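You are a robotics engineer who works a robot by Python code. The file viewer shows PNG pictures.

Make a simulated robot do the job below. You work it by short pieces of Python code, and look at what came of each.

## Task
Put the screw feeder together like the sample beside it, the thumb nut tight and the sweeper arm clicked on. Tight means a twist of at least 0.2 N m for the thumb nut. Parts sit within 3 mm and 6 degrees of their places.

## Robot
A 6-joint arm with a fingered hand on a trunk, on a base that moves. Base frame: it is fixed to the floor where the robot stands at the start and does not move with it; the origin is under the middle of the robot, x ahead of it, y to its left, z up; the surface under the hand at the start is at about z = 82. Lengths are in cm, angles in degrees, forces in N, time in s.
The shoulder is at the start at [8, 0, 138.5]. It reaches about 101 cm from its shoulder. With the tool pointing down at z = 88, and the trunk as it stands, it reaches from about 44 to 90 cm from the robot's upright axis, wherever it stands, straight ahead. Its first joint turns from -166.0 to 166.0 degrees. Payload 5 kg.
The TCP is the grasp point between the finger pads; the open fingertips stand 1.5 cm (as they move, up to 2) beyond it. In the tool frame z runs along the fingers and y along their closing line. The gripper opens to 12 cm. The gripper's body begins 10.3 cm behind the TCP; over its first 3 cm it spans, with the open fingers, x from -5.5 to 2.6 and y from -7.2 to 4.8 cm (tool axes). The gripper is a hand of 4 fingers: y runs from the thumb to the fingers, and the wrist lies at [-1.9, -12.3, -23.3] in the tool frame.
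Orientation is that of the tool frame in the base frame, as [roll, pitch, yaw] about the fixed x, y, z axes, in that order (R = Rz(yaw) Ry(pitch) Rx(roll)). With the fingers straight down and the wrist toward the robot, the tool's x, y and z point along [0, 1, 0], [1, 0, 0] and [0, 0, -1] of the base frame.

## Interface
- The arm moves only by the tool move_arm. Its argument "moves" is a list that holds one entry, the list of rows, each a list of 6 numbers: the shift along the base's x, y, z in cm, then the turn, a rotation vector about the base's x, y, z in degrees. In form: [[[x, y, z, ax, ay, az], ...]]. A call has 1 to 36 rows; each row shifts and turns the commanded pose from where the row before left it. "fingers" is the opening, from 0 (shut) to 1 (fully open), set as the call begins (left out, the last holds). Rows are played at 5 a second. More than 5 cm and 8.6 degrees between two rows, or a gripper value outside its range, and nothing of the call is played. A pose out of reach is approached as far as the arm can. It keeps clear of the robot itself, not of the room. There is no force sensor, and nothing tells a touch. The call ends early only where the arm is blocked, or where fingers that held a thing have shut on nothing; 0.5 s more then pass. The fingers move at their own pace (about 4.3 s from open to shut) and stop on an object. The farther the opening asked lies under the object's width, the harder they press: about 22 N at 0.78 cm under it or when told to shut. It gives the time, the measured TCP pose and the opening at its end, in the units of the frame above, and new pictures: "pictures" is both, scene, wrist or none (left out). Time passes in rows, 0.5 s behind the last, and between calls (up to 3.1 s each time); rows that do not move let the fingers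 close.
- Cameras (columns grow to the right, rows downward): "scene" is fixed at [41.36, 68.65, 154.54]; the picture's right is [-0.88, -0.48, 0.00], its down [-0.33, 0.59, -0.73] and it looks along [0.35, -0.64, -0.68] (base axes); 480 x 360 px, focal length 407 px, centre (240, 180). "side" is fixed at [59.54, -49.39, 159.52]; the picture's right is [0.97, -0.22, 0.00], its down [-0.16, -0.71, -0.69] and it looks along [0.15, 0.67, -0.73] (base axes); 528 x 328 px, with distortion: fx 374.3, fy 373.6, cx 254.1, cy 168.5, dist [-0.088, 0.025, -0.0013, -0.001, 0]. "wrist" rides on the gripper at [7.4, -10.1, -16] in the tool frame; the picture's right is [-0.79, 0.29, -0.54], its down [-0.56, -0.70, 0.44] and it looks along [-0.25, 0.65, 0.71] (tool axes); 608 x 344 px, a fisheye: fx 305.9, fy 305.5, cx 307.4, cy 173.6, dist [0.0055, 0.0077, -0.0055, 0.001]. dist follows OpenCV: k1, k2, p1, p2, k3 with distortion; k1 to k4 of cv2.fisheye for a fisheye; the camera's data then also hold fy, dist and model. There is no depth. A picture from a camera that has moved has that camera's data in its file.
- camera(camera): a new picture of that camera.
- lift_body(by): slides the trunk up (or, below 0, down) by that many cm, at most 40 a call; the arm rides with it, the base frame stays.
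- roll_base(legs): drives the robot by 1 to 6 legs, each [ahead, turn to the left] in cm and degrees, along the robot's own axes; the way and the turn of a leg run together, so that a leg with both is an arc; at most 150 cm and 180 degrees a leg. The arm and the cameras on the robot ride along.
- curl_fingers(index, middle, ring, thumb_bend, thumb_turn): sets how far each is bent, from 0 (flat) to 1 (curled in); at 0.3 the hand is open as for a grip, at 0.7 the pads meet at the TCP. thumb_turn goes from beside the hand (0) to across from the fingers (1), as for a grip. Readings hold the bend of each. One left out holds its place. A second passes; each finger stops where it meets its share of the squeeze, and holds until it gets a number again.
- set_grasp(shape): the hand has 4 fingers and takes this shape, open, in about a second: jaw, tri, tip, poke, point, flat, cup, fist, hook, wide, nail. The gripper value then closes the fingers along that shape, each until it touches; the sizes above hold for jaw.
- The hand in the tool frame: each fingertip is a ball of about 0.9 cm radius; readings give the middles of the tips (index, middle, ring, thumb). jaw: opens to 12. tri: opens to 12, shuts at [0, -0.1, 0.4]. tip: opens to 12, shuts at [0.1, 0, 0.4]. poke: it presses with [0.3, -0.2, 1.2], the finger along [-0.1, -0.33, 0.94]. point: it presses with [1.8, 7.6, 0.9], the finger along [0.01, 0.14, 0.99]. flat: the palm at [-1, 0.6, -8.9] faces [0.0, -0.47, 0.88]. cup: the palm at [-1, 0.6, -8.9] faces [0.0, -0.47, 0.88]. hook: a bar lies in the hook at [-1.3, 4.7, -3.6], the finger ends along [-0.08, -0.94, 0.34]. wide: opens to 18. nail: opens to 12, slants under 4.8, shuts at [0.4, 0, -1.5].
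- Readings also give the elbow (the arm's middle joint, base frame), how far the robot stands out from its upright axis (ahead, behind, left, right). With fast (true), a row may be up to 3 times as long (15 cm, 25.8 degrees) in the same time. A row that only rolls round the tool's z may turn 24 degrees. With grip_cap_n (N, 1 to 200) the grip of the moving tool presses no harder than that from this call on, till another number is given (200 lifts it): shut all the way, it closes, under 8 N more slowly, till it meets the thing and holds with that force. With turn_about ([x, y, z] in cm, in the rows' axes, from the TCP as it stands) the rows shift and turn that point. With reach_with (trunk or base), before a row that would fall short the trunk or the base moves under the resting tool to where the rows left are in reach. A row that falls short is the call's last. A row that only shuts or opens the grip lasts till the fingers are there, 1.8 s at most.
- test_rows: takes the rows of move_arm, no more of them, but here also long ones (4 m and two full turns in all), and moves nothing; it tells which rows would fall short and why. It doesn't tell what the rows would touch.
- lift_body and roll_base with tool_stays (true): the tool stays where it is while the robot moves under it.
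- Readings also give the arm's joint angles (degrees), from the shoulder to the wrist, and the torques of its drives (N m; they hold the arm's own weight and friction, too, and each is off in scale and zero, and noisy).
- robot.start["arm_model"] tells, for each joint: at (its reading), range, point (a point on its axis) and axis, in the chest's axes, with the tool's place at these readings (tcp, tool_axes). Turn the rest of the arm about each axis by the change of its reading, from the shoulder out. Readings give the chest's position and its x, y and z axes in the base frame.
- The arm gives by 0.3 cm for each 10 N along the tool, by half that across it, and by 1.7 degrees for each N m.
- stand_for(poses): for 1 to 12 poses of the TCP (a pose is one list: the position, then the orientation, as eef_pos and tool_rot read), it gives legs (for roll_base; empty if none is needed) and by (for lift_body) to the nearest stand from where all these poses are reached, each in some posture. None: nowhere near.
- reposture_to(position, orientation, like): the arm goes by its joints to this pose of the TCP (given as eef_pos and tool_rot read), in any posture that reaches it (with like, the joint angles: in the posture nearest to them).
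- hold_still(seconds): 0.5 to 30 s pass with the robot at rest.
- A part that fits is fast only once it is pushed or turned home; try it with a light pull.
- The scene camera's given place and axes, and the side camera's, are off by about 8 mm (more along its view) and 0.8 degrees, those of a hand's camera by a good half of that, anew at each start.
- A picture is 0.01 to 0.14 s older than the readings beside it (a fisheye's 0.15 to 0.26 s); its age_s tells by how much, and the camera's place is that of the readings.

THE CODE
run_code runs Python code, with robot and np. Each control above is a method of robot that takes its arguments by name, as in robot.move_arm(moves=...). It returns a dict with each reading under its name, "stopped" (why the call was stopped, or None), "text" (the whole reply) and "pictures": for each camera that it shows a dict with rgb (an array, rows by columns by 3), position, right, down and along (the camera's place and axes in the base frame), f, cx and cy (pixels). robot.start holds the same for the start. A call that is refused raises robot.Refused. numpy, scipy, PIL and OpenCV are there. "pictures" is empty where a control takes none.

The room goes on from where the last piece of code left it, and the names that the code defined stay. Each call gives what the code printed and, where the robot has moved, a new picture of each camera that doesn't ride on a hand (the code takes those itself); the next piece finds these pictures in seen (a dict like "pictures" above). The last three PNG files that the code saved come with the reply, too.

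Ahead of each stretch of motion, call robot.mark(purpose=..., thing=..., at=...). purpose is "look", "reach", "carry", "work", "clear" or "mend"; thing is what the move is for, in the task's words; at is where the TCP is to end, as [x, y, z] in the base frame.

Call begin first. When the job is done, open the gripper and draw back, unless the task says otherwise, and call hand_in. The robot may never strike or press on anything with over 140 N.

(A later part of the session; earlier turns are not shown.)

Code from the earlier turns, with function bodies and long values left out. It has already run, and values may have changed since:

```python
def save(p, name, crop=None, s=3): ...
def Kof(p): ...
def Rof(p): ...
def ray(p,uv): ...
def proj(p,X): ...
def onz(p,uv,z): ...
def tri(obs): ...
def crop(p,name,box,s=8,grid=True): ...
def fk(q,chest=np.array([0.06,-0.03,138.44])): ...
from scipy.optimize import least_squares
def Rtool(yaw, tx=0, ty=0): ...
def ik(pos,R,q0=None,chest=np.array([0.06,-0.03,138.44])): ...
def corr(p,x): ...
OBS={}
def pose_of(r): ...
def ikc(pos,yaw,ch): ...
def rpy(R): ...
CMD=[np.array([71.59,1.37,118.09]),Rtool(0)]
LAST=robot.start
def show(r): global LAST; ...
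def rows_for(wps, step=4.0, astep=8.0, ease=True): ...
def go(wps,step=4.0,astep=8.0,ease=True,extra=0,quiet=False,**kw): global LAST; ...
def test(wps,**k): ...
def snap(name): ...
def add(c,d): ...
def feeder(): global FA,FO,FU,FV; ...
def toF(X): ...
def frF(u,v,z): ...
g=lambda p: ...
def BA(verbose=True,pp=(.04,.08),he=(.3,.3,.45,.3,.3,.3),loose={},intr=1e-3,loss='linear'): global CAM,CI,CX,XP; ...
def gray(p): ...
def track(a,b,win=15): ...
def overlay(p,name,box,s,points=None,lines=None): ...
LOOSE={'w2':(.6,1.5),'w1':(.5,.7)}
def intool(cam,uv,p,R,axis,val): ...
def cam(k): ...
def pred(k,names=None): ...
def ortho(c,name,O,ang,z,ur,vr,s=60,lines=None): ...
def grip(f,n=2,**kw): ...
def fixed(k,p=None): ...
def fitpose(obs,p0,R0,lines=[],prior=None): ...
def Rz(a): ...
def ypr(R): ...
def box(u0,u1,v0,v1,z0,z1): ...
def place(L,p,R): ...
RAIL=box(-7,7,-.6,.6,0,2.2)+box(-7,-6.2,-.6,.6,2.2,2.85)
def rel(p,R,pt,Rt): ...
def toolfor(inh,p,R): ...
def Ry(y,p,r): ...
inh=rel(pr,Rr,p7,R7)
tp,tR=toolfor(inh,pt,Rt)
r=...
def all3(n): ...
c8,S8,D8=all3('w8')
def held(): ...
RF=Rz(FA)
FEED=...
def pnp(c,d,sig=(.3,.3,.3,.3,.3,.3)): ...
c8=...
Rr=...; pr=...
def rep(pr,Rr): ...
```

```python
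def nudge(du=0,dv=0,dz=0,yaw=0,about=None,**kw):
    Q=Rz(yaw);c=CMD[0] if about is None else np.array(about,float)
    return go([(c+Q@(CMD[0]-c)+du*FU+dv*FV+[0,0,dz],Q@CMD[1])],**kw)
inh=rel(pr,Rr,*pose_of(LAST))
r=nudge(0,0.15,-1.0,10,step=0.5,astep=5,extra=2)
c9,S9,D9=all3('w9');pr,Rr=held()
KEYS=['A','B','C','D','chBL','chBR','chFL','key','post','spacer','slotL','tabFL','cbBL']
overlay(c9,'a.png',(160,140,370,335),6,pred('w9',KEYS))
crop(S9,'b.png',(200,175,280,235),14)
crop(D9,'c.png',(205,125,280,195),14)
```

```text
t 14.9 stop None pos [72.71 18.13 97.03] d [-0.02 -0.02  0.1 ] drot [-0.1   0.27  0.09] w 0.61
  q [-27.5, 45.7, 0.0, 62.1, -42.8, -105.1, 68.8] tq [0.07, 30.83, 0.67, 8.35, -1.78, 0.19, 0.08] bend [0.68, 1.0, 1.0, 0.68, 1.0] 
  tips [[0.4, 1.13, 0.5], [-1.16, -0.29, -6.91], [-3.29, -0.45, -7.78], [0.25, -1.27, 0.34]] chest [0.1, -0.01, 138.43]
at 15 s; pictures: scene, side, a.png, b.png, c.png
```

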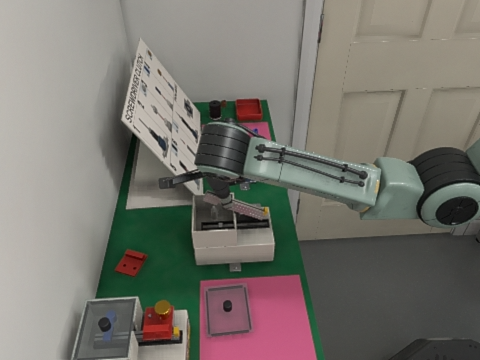

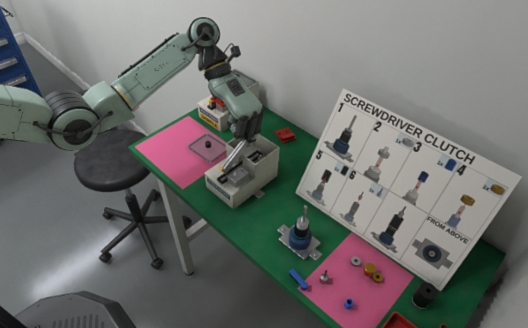

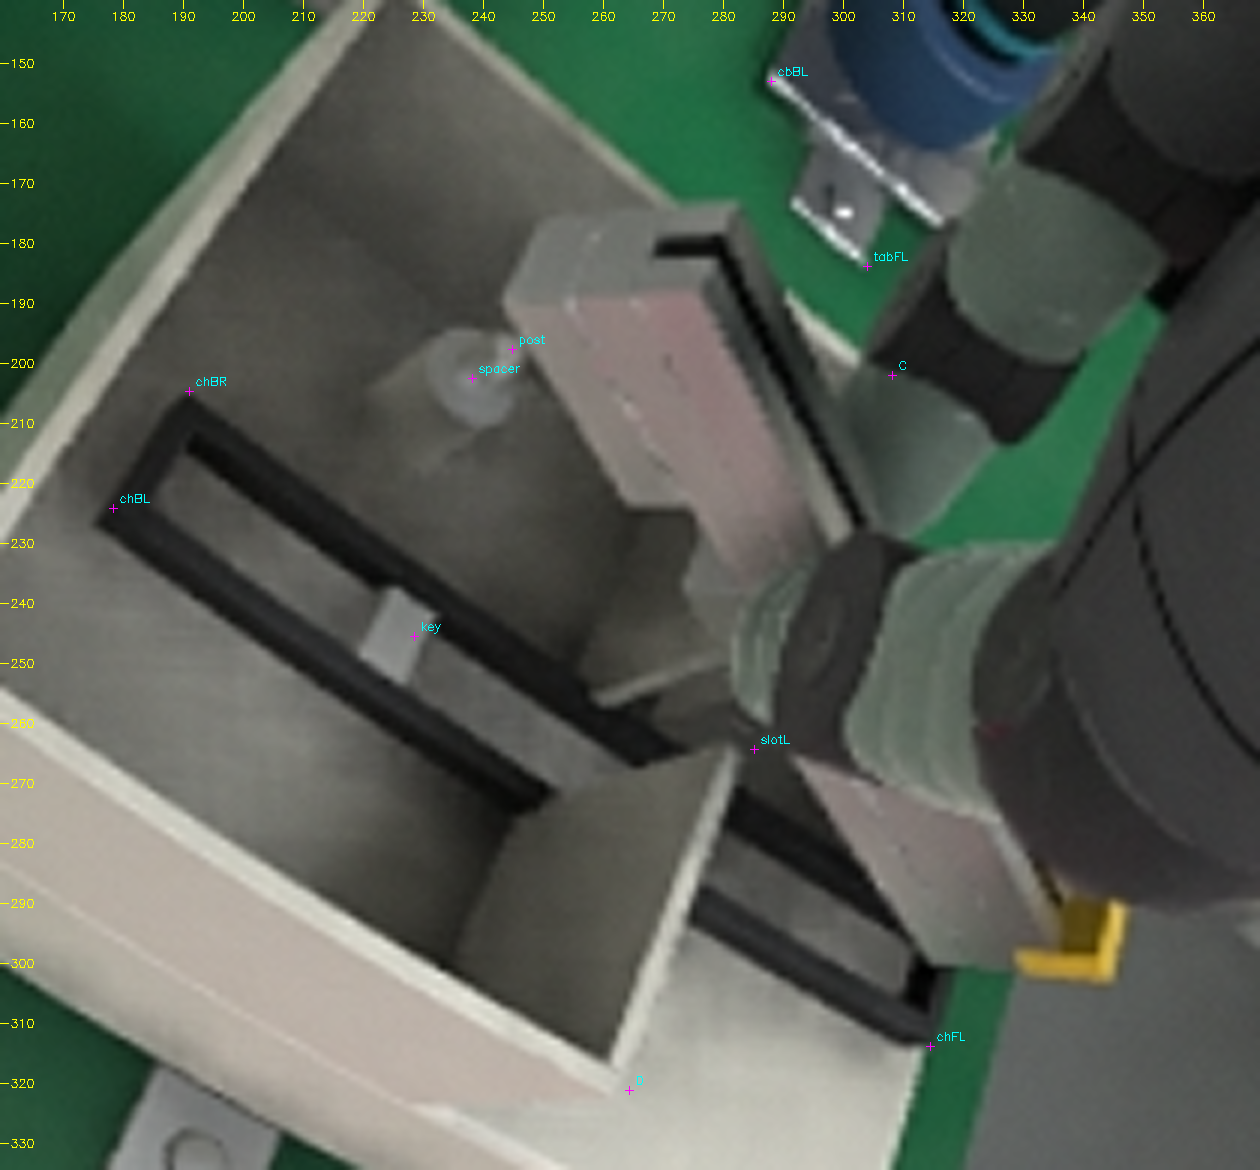

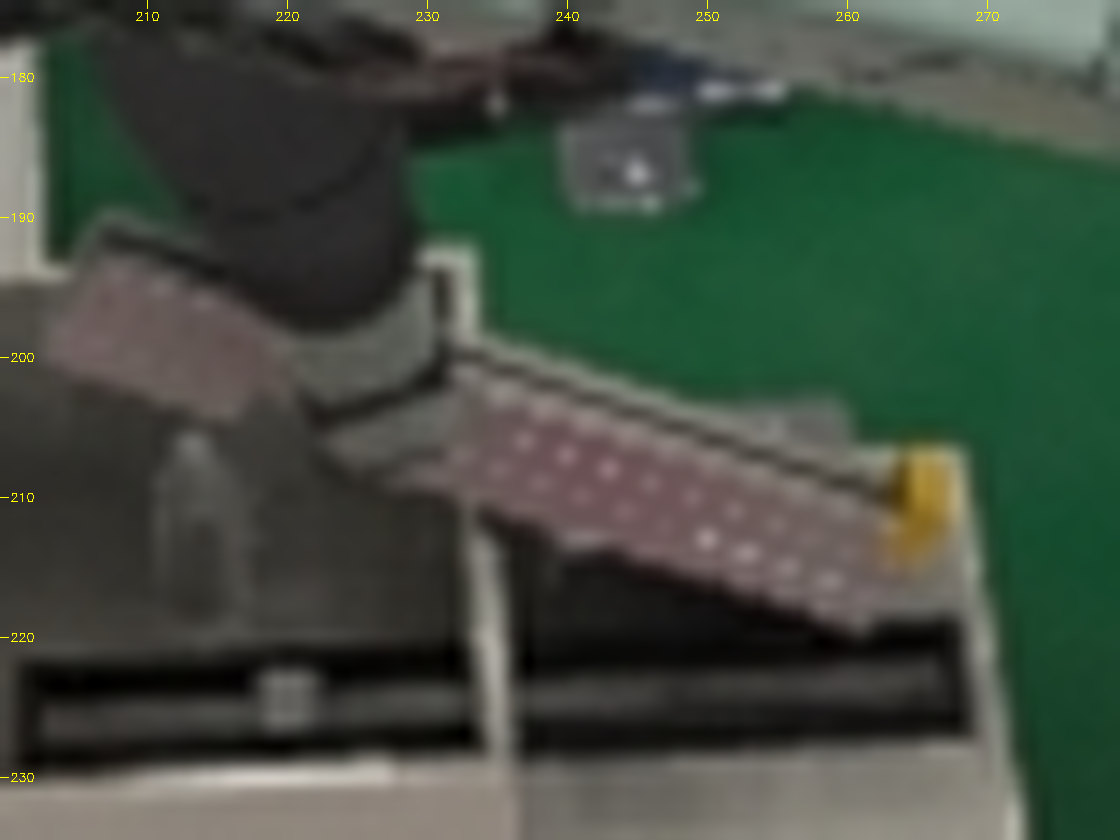

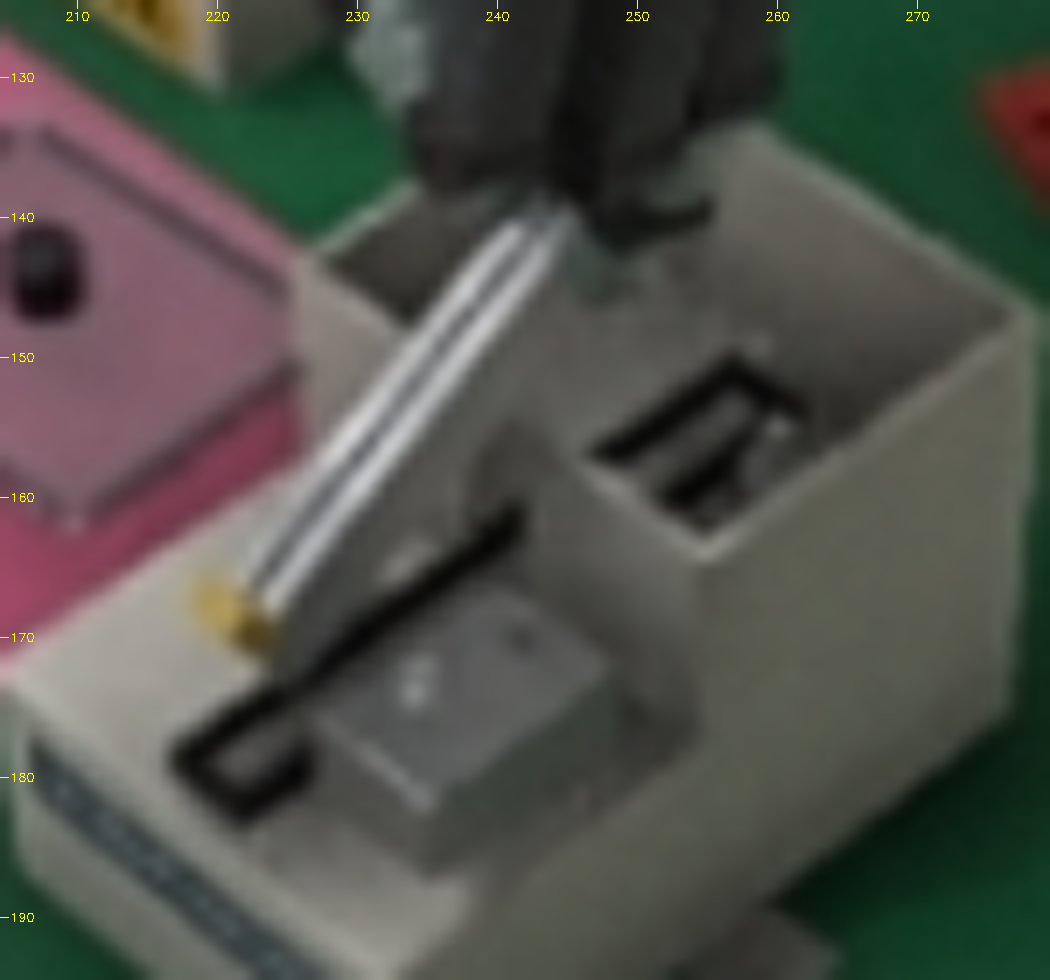

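```python
add('w8',{'B':(201.5,145),'chBR':(177.5,220.3),'chBL':(167.5,243),'key':(218.3,253.2),'post':(230,205.3),'spacer':(224.3,209.6),'slotL':(277.3,267.6),'D':(265.3,326.5),'chFL':(310.5,303.5),'A':(143.3,280.5),'tabFL':(284.7,170.5),'cbBL':(264.5,141)})
add('w9',{'chBR':(190.3,205),'chBL':(177.5,224.3),'key':(225.7,245.2),'spacer':(237.8,202.2),'slotL':(282.8,264),'D':(262.3,321.3),'chFL':(314,313.6),'tabFL':(303.8,183.7),'cbBL':(287,152.6),'tabBL':(290.5,174)})
add('w7',{'B':(97.7,257),'C':(227,326.7),'chBR':(86.5,331),'spacer':(139.8,329.5),'post':(142.3,330.7),'tabBL':(240.5,226.7),'tabFL':(257.3,236.3),'boardBL':(146.7,210.7)})
add('w5',{'railend':(251.7,188.8),'cbBL':(294.3,172.3),'tabFL':(325.3,228)})
LOOSE['w8']=(.15,.15)
BA(False,loose=LOOSE);feeder();RF=Rz(FA)
for k in 'A B C D E F slotL slotR chBL chBR chFL chFR key post spacer pin stud blkFL blkFR blkBL blkBR mat2'.split(): print(k,toF(XP[k]),{c:tuple(np.round(proj(CAM[c],XP[k])-uv,1).tolist()) for c,uv in OBS[k].items() if c in('w8','w9','w7')})
c9=cam('w9');S9=fixed('S',S9);D9=fixed('D',D9)
pr,Rr=fitpose([(c9,(7,-.6,2.2),(282.5,172.5),.7),(c9,(7,.6,2.2),(276.3,187.7),.7),(c9,(7,.6,0),(242.7,189.3),.7),(c9,(7,-.6,0),(250,175.5),.7),(c9,(-7,.6,0),(315,300.3),.7),(c9,(-7,.6,2.85),(345,303.3),.7),
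(S9,(-7,.6,0),(261.3,220),.5),(S9,(7,.6,0),(202.5,200),.7),(S9,(-6.6,0,2.85),(265.8,209),.5),(D9,(-6.6,0,2.85),(220.8,167.7),.4),(D9,(-7,-.6,0),(225,173.6),.8)],pr,Rr,
lines=[(D9,(-7,0,2.2),(7,0,2.2),(232.5,154.3),.4),(S9,(-7,0,2.2),(7,0,2.2),(250,206),.5)])
rep(pr,Rr)
FEED=place([box(-7.05,7.05,-.65,.65,XP['chBL'][2],0)[0],box(-7.4,7.4,-1.04,1.04,XP['chBL'][2],0)[0]],FO,RF)
overlay(c9,'a.png',(170,160,355,320),6,None,place(RAIL,pr,Rr)+FEED)
overlay(D9,'b.png',(205,125,280,195),12,None,place(RAIL,pr,Rr)+FEED[1:])
overlay(S9,'c.png',(195,175,280,235),12,None,place(RAIL,pr,Rr)+FEED[1:])
```

```text
cost 195.0314540197176 306
[[-0.57 -0.35 -0.33  0.88 -0.06  0.29]
 [ 0.45 -0.22 -0.55 -0.21  0.04 -0.26]
 [ 0.04  0.43  0.78 -0.3  -0.09  0.18]] [-0.  0. -0.] 
sd [0.12 0.1  0.13 0.11 0.1  0.13 0.   0.   0.  ]
w0 [ 0.01 -0.02 -0.01  0.02 -0.01 -0.03]
w1 [-0.11  0.01 -0.03  0.04 -0.02  0.15]
w2 [ 0.52  0.45 -0.35  1.24 -0.64 -1.25]
w3 [-0.02  0.04  0.04  0.01 -0.04 -0.02]
w4 [-0.01 -0.01 -0.    0.01 -0.02  0.  ]
w5 [ 0.02  0.03 -0.01 -0.06  0.05 -0.  ]
w7 [-0.03 -0.03  0.    0.03  0.01  0.04]
w8 [ 0.1   0.03  0.03 -0.18 -0.03  0.03]
w9 [ 0.03 -0.   -0.01  0.02  0.03  0.02]
ang 32.542192893163616 32.516524058713
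FO [71.7 17.3  0. ]
A [ 8.88  5.45 93.24] {'w8': (-0.2, -0.5)}
B [ 8.89 -5.44 93.24] {'w8': (-0.2, -0.4), 'w7': (0.2, -0.1)}
C [-0.06 -5.44 93.23] {'w7': (-0.3, 0.1)}
D [-0.02  5.43 93.2 ] {'w8': (0.2, 0.2), 'w9': (0.0, -0.2)}
E [-7.93  5.41 88.13] {}
F [-7.91 -5.39 88.12] {}
slotL [-0.01  0.85 93.22] {'w8': (-0.1, 0.3), 'w9': (0.6, 0.2)}
slotR [ 0.   -0.84 93.23] {}
chBL [ 7.42  1.04 88.81] {'w8': (0.7, -0.6), 'w9': (-0.5, 0.1)}
chBR [ 7.41 -1.03 88.83] {'w8': (-0.1, -0.3), 'w9': (-0.3, -0.2), 'w7': (0.1, 0.3)}
chFL [-7.41  1.04 88.81] {'w8': (0.2, -0.0), 'w9': (-0.4, 0.1)}
chFR [-7.42 -1.05 88.81] {}
key [ 3.14  0.   88.83] {'w8': (0.2, 0.4), 'w9': (0.3, 0.1)}
post [ 4.47 -2.98 91.63] {'w8': (0.0, 0.6), 'w7': (-0.1, -0.2)}
spacer [ 4.45 -2.98 90.56] {'w8': (-0.1, 0.7), 'w9': (0.3, 0.0), 'w7': (-0.2, -0.2)}
pin [-1.97 -2.79 91.27] {}
stud [-4.44 -2.76 91.67] {}
blkFL [-5.87 -1.39 90.49] {}
blkFR [-5.83 -4.32 90.49] {}
blkBL [-1.13 -1.42 90.48] {}
blkBR [-1.2  -4.35 90.5 ] {}
mat2 [-12.94   9.53  82.29] {}
res [ 0.88 -0.21  0.27  0.11 -1.12  0.29 -0.55 -0.86 -1.78  0.15  0.09 -0.7
  0.68 -0.56  0.12  0.64  1.52 -0.88 -1.93  0.26  0.34  0.53  0.66 -0.91]
ctr [ 0.36  0.12 93.84] ypr [  0.89 -29.39   0.96] pinch in rail [2.39 0.09 1.79] pinch [ 1.57  0.2  96.57] front [-5.74  0.03 90.4 ] back [ 6.46  0.22 97.27]
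at 15 s; pictures: a.png, b.png, c.png
```

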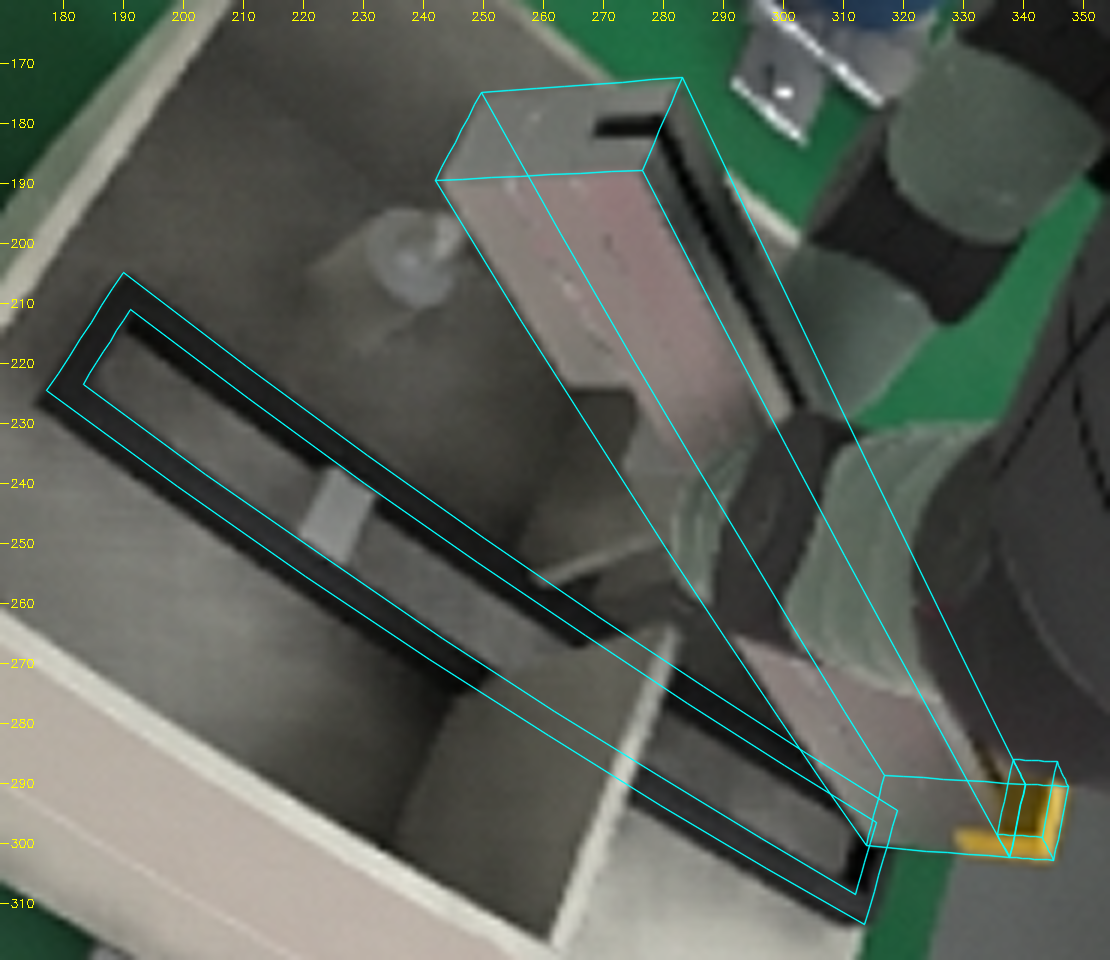

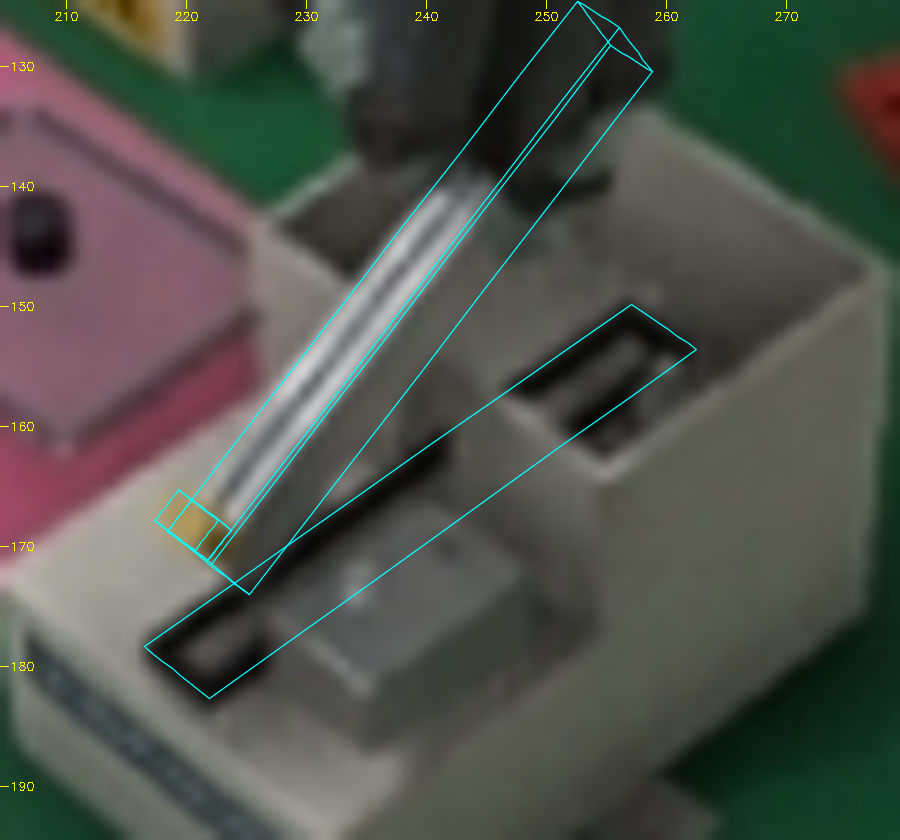

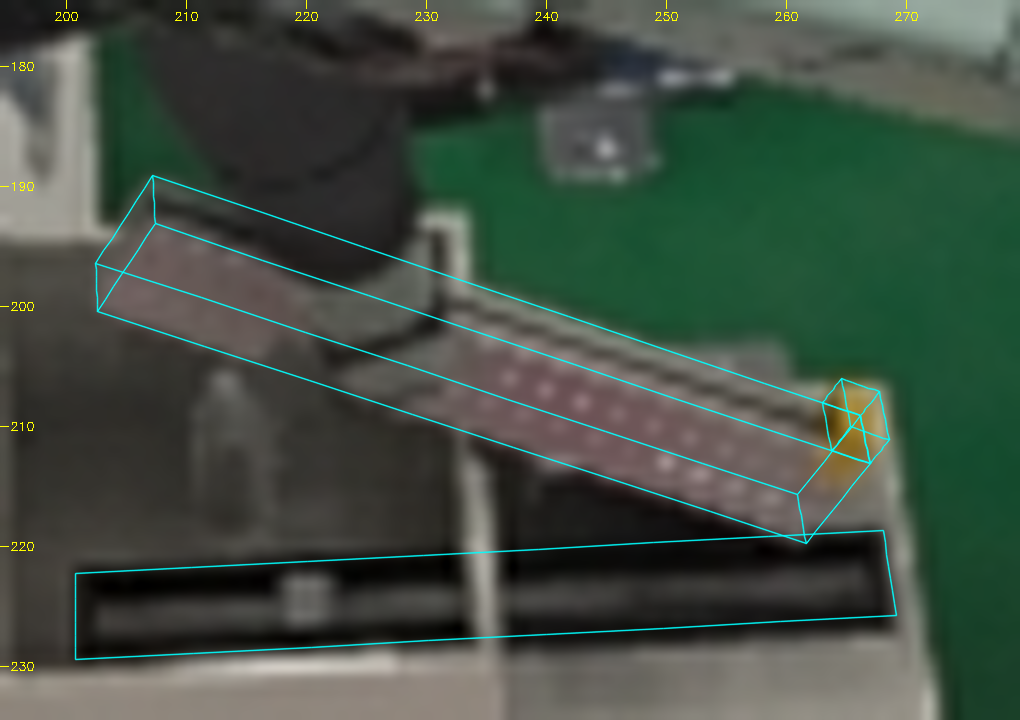

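```python
inh=rel(pr,Rr,*pose_of(LAST))
r=nudge(0.1,-0.12,-2.5,-0.8,step=0.7,extra=2)
c10,S10,D10=all3('w10');pr,Rr=held();rep(pr,Rr)
overlay(c10,'a.png',(180,160,360,325),7,None,FEED[1:])
crop(S10,'b.png',(200,180,280,235),14)
crop(D10,'c.png',(205,130,280,195),14)
```

```text
t 16.4 stop None pos [72.93 18.04 94.5 ] d [ 0.05 -0.06  0.07] drot [0.01 0.1  0.29] w 0.61
  q [-27.3, 45.5, 0.0, 58.3, -42.1, -102.5, 71.8] tq [0.33, 30.16, 1.01, 8.94, -1.77, 0.08, 0.02] bend [0.68, 1.0, 1.0, 0.68, 1.0] 
  tips [[0.4, 1.13, 0.5], [-1.16, -0.29, -6.91], [-3.29, -0.45, -7.78], [0.25, -1.27, 0.34]] chest [0.08, -0.0, 138.43]
ctr [ 0.51 -0.06 91.3 ] ypr [  0.29 -29.59   0.96] pinch in rail [2.39 0.09 1.79] pinch [ 1.71  0.   94.04] front [-5.58 -0.09 87.85] back [ 6.6  -0.03 94.76]
at 16 s; pictures: scene, side, a.png, b.png, c.png
```

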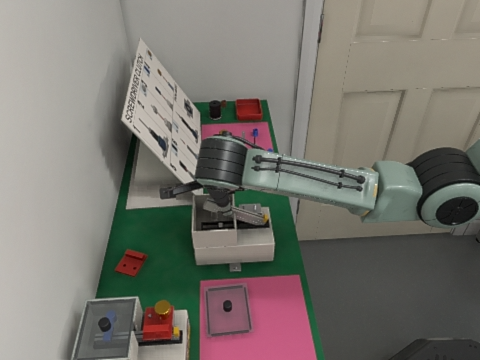

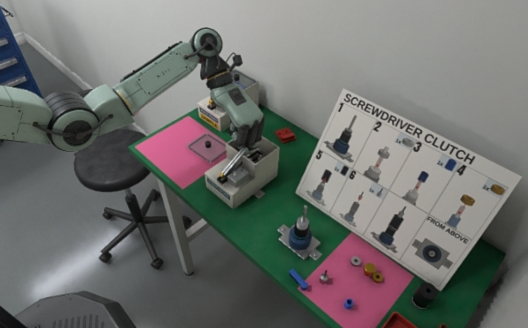

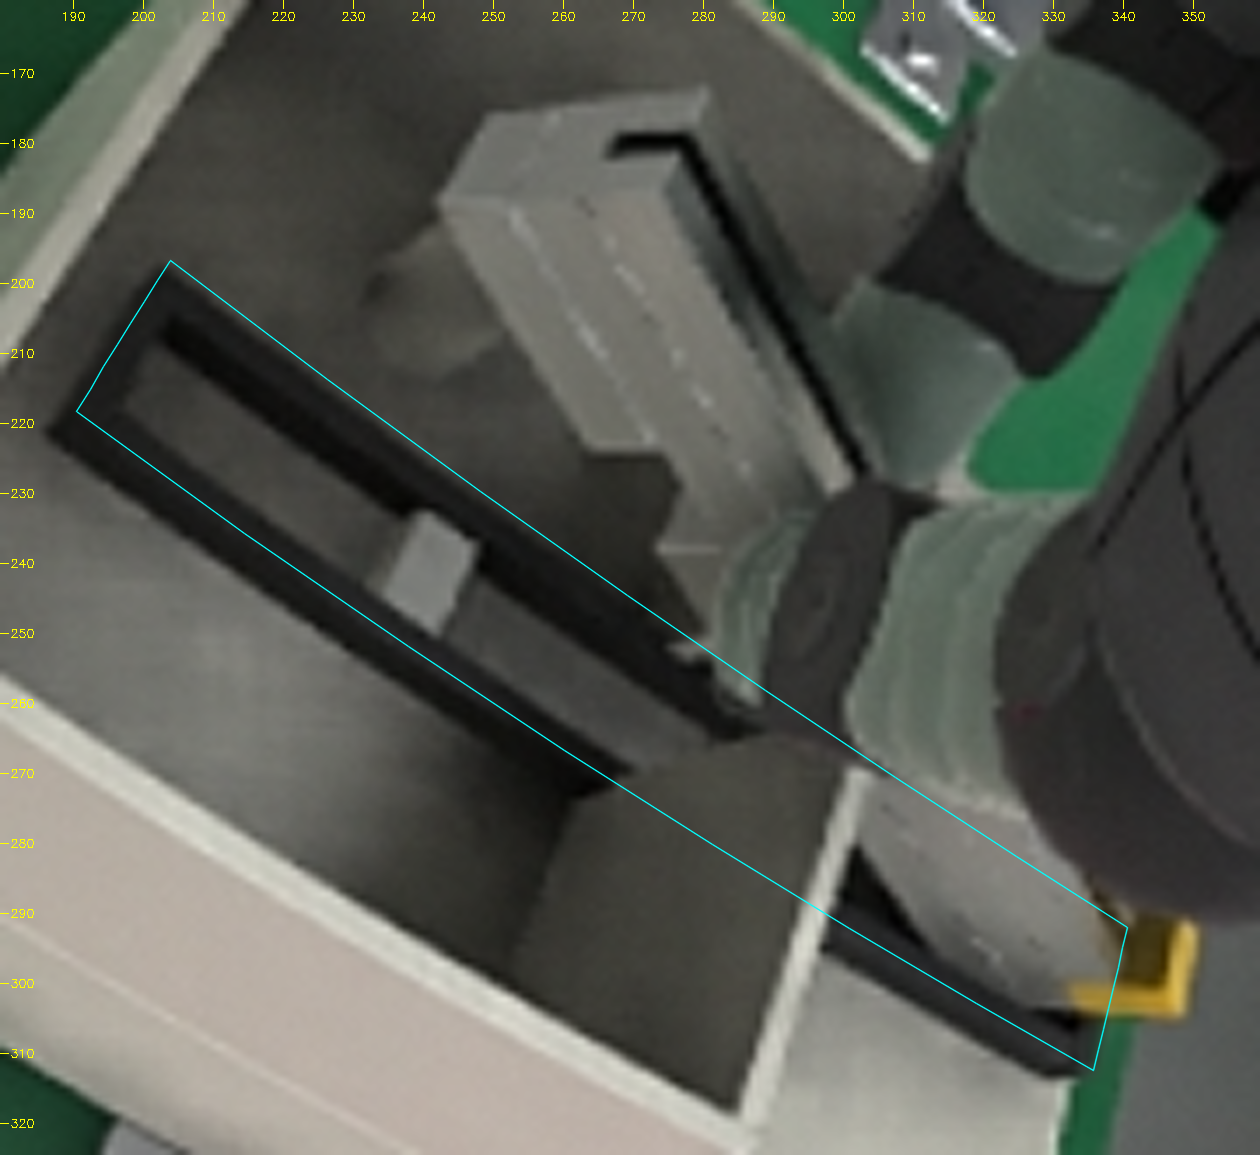

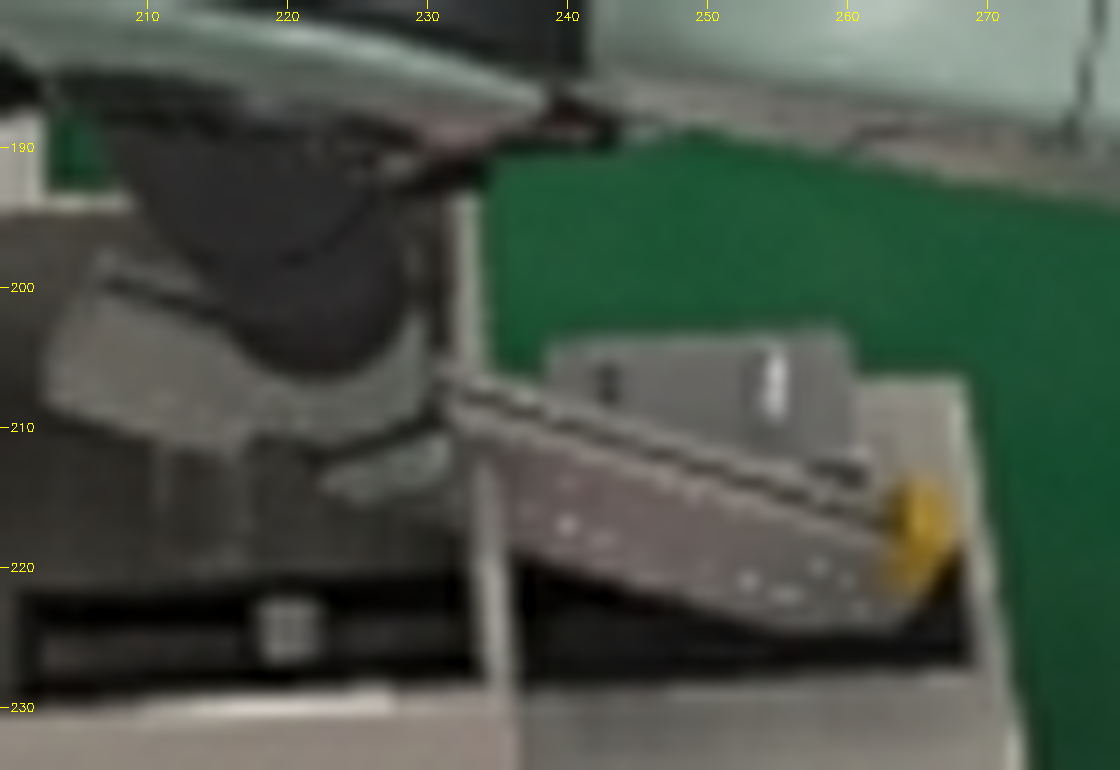

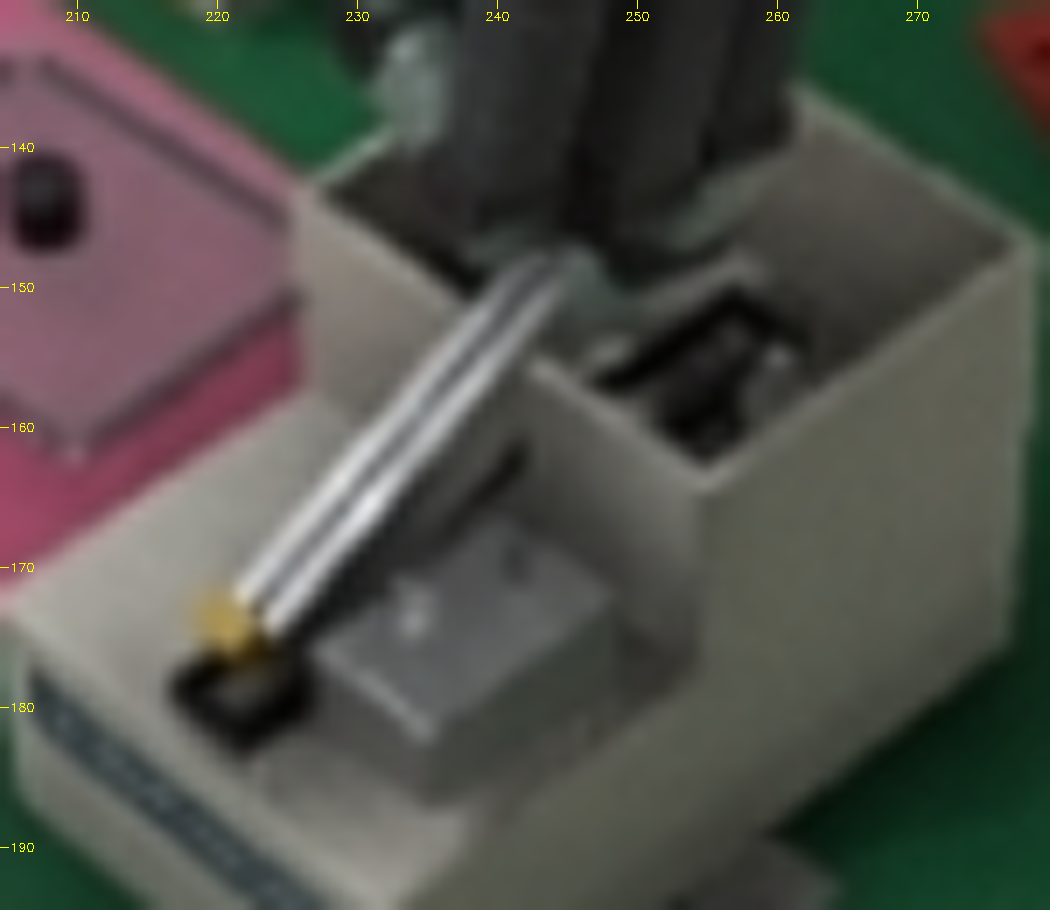

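```python
r=go([(CMD[0]+0.2*FU+[0,0,-0.7],CMD[1]),(CMD[0]+0.42*FU+[0,0,-3.1],CMD[1])],step=0.7,extra=2)
c11,S11,D11=all3('w11')
overlay(c11,'a.png',(195,160,400,325),7,pred('w11',KEYS))
crop(S11,'b.png',(195,185,280,240),14)
crop(D11,'c.png',(205,135,280,195),14)
```

```text
t 18.1 stop None pos [73.31 18.29 91.41] d [ 0.08 -0.04  0.08] drot [ 0.12 -0.06  0.29] w 0.68
  q [-27.4, 45.8, 0.0, 52.6, -41.4, -98.3, 75.8] tq [2.04, 27.56, 0.77, 7.58, -1.96, -0.47, 0.03] bend [0.67, 1.0, 1.0, 0.67, 1.0] 
  tips [[0.4, 1.19, 0.53], [-1.16, -0.29, -6.91], [-3.29, -0.45, -7.78], [0.25, -1.27, 0.34]] chest [-0.04, 0.09, 138.59]
at 18 s; pictures: scene, side, a.png, b.png, c.png
```

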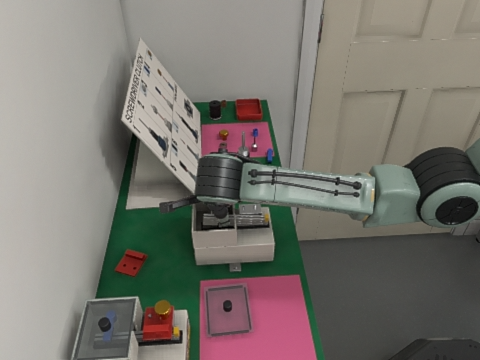

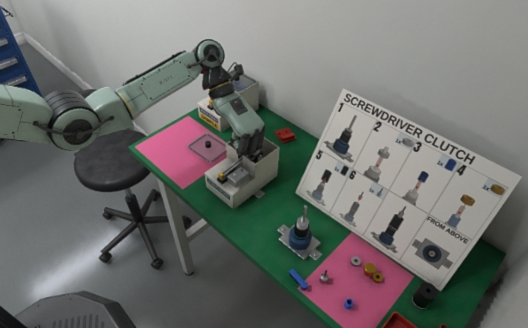

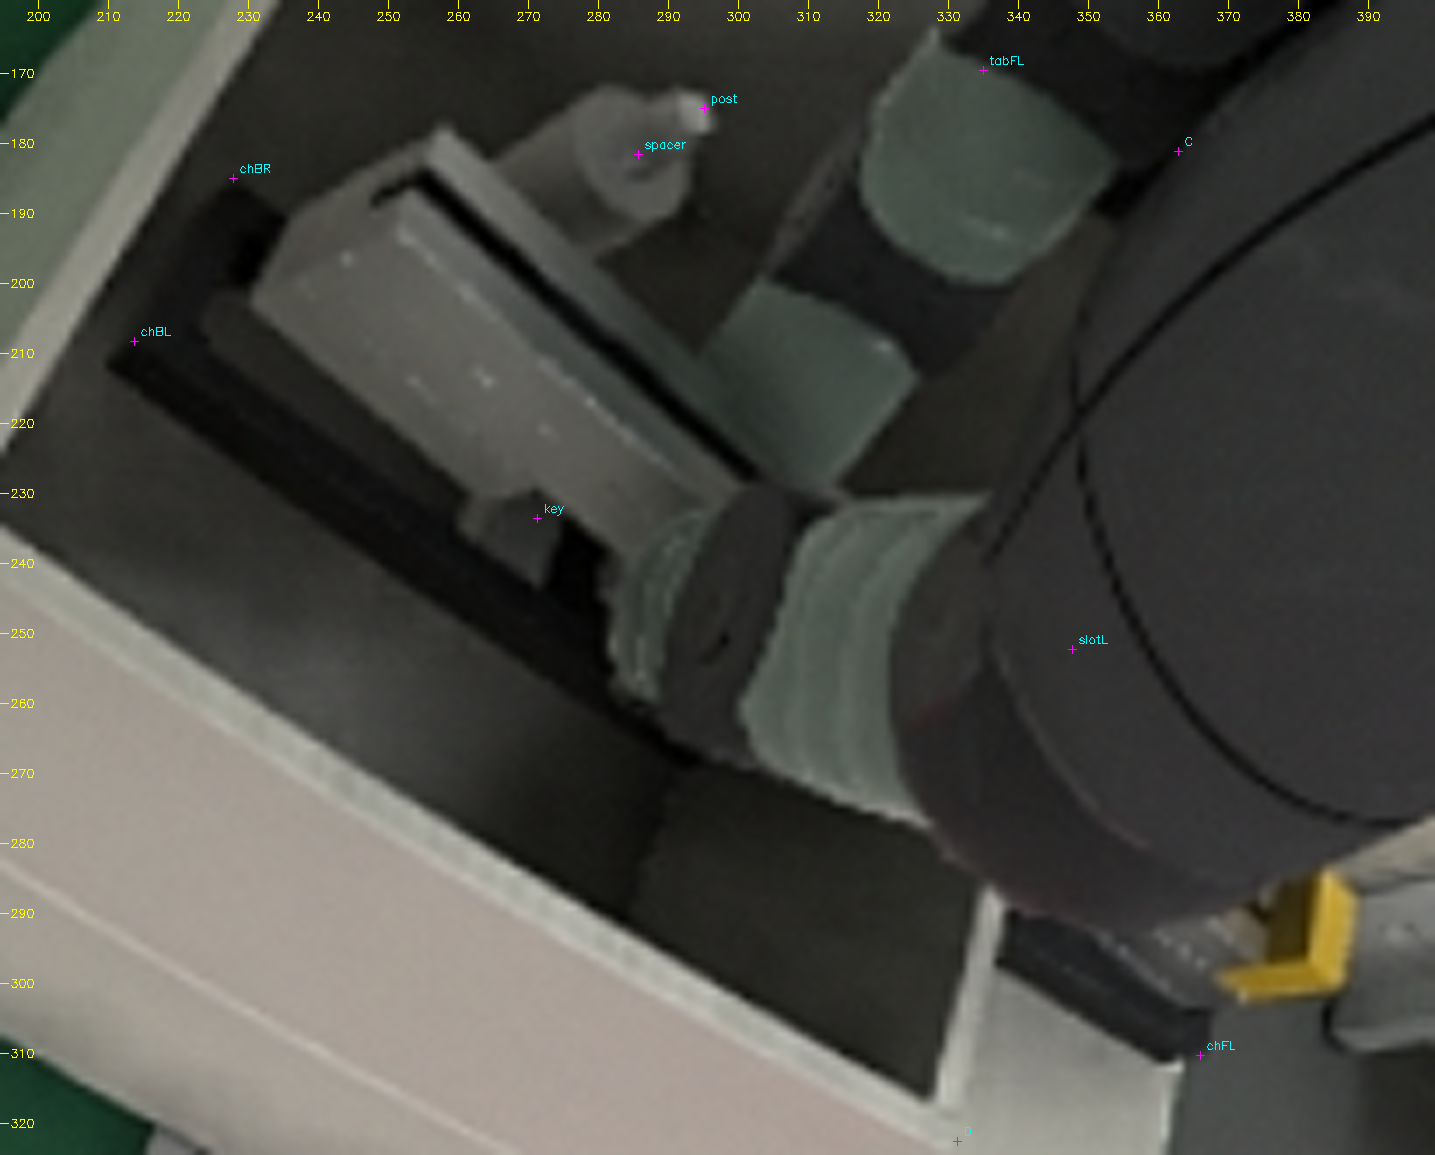

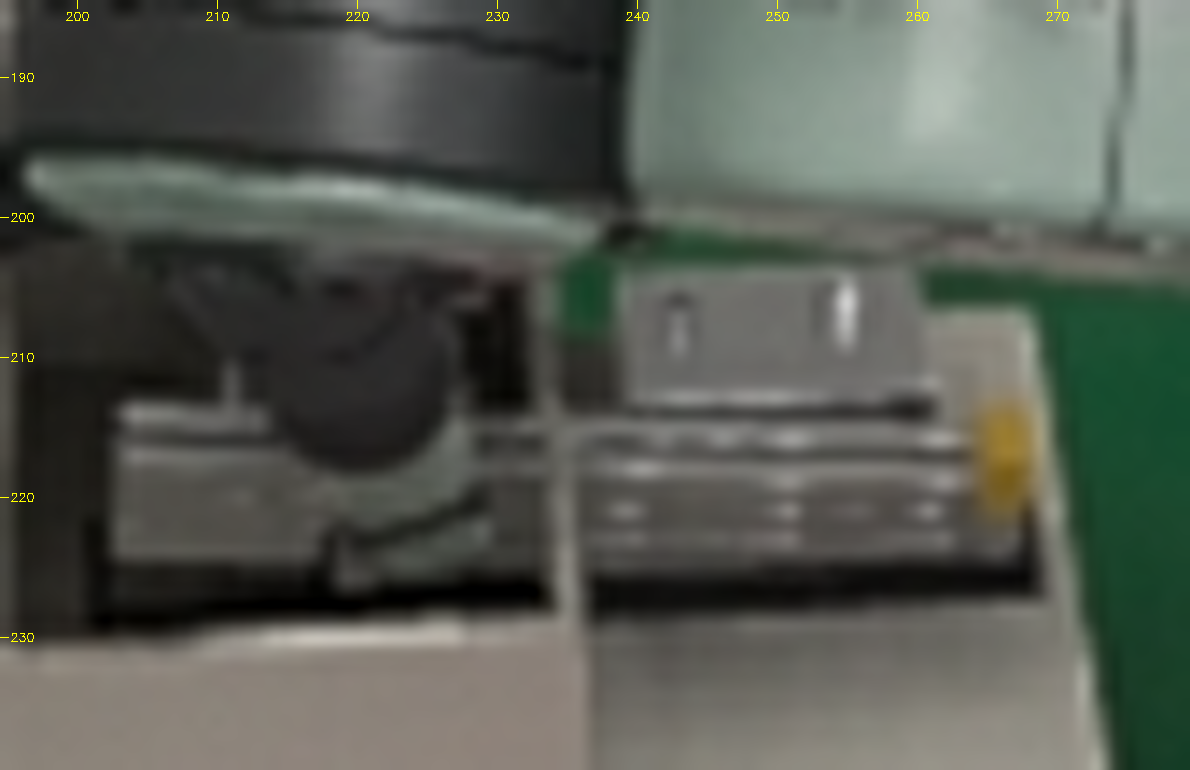

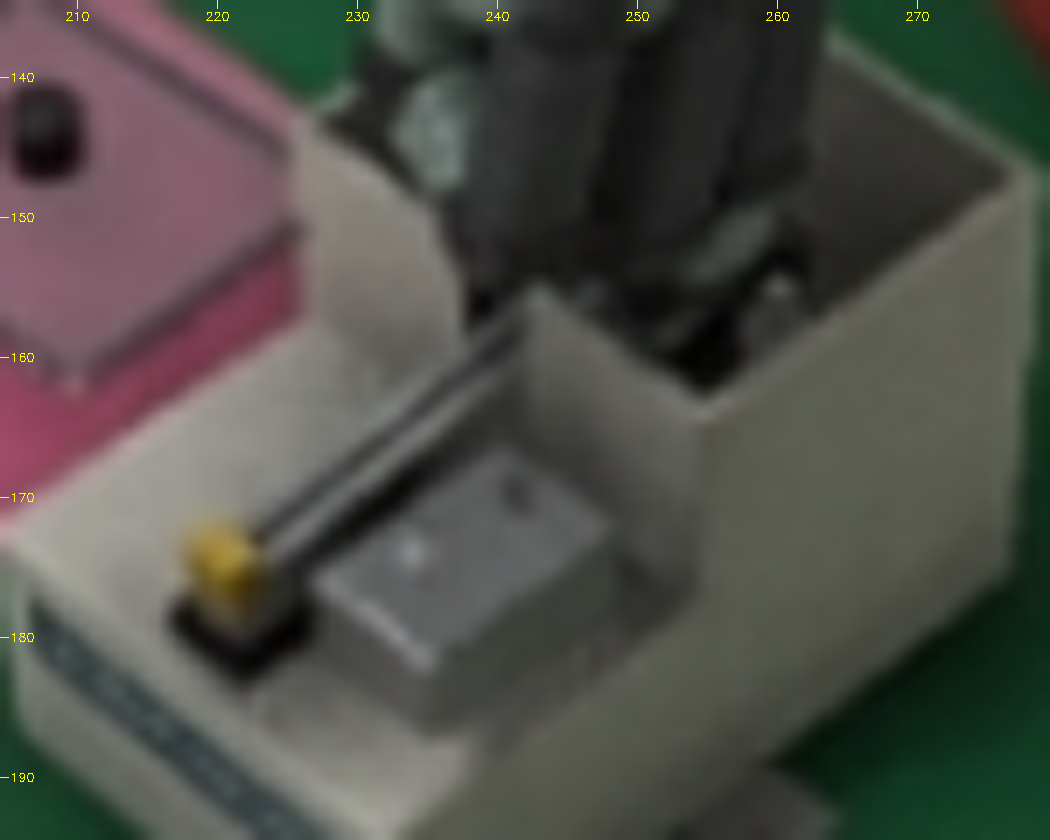

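```python
c11=pnp(cam('w11'),{'chBR':(227.5,185),'spacer':(285,181.5),'post':(294,175.3),'chFL':(364.5,310.8),'D':(329.5,322.5),'chBL':(213,208.5)},(.1,.1,.1,.15,.15,.15))
pr,Rr=fitpose([(c11,(7,-.6,2.2),(258,177),.7),(c11,(7,.6,2.2),(250.3,193),1),(c11,(7,.6,0),(230,202.3),.7),(c11,(7,-.6,0),(236,189.5),1),(c11,(-7,.6,2.85),(386,300.7),.7),(c11,(-6.2,.6,2.85),(381.5,297.3),.7),(c11,(-6.2,-.6,2.85),(383.5,283.5),1),
(S11,(7,.6,0),(202.3,224.7),.5),(S11,(7,0,2.2),(202.8,215.8),.5),(S11,(-6.6,0,2.85),(266,216),.5),(D11,(-6.6,0,2.85),(220.3,174.3),.4)],frF(0,0,89),Ry(FA,-6,0),
lines=[(D11,(-7,0,2.2),(7,0,2.2),(232.5,164.8),.4),(S11,(-7,0,2.2),(7,0,2.2),(250,217),.5)])
rep(pr,Rr)
def bright(c,g=0.6):
    c=dict(c);c['rgb']=(255*(np.asarray(c['rgb'])/255.)**g).astype(np.uint8);return c
overlay(bright(c11),'a.png',(195,160,400,325),7,None,place(RAIL,pr,Rr)+FEED)
```

```text
pnp [ 0.06 -0.02 -0.05  0.03  0.01 -0.13] shift [-0.02  0.    0.08] rms 0.2241390043229583
res [ 0.65  0.69  0.39 -0.66 -1.64  0.53  0.7  -0.87 -0.14  0.4  -0.62 -0.48
 -0.43 -0.04  0.37  0.16  0.5  -0.24  1.33 -1.41 -0.28 -1.73 -0.96 -0.1 ]
ctr [ 0.01  0.01 88.99] ypr [ 0.31 -6.93 -0.25] pinch in rail [ 2.37 -0.05  1.67] pinch [ 2.16 -0.02 90.94] front [-6.94 -0.03 88.15] back [ 6.96  0.05 89.84]
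at 18 s; pictures: a.png
```

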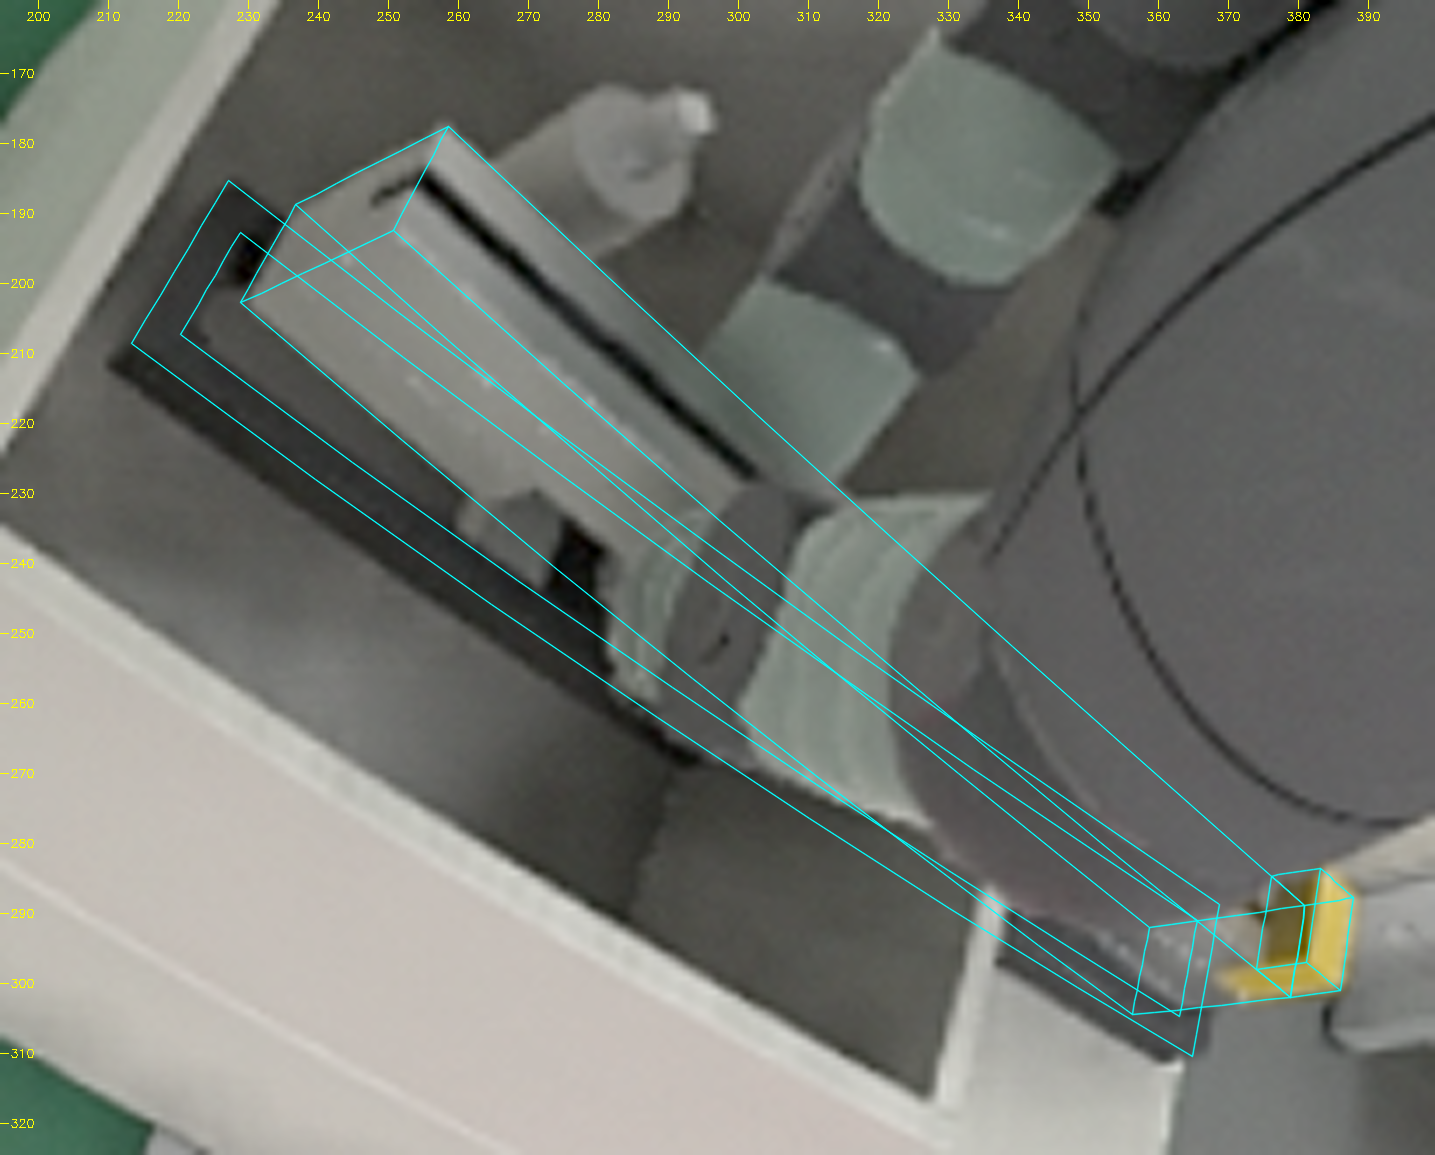

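```python
r=nudge(0.17,-0.02,-1.3,0,step=0.4,extra=2)
c12,S12,D12=all3('w12')
overlay(bright(c12),'a.png',(205,160,420,325),6,None,place(RAIL,frF(0,0,88.13),RF)+FEED[1:])
crop(S12,'b.png',(195,185,280,240),14)
crop(D12,'c.png',(205,135,280,195),14)
```

```text
t 19.6 stop None pos [73.48 18.52 90.36] d [0.09 0.12 0.33] drot [ 0.14 -0.29  0.3 ] w 0.67
  q [-27.4, 46.1, 0.0, 50.2, -41.3, -96.6, 77.3] tq [1.15, 26.22, 0.83, 6.59, -1.48, -0.46, -0.03] bend [0.68, 1.0, 1.0, 0.67, 1.0] 
  tips [[0.44, 1.12, 0.48], [-1.16, -0.29, -6.91], [-3.29, -0.45, -7.78], [0.25, -1.27, 0.34]] chest [-0.07, -0.01, 138.54]
at 20 s; pictures: scene, side, a.png, b.png, c.png
```

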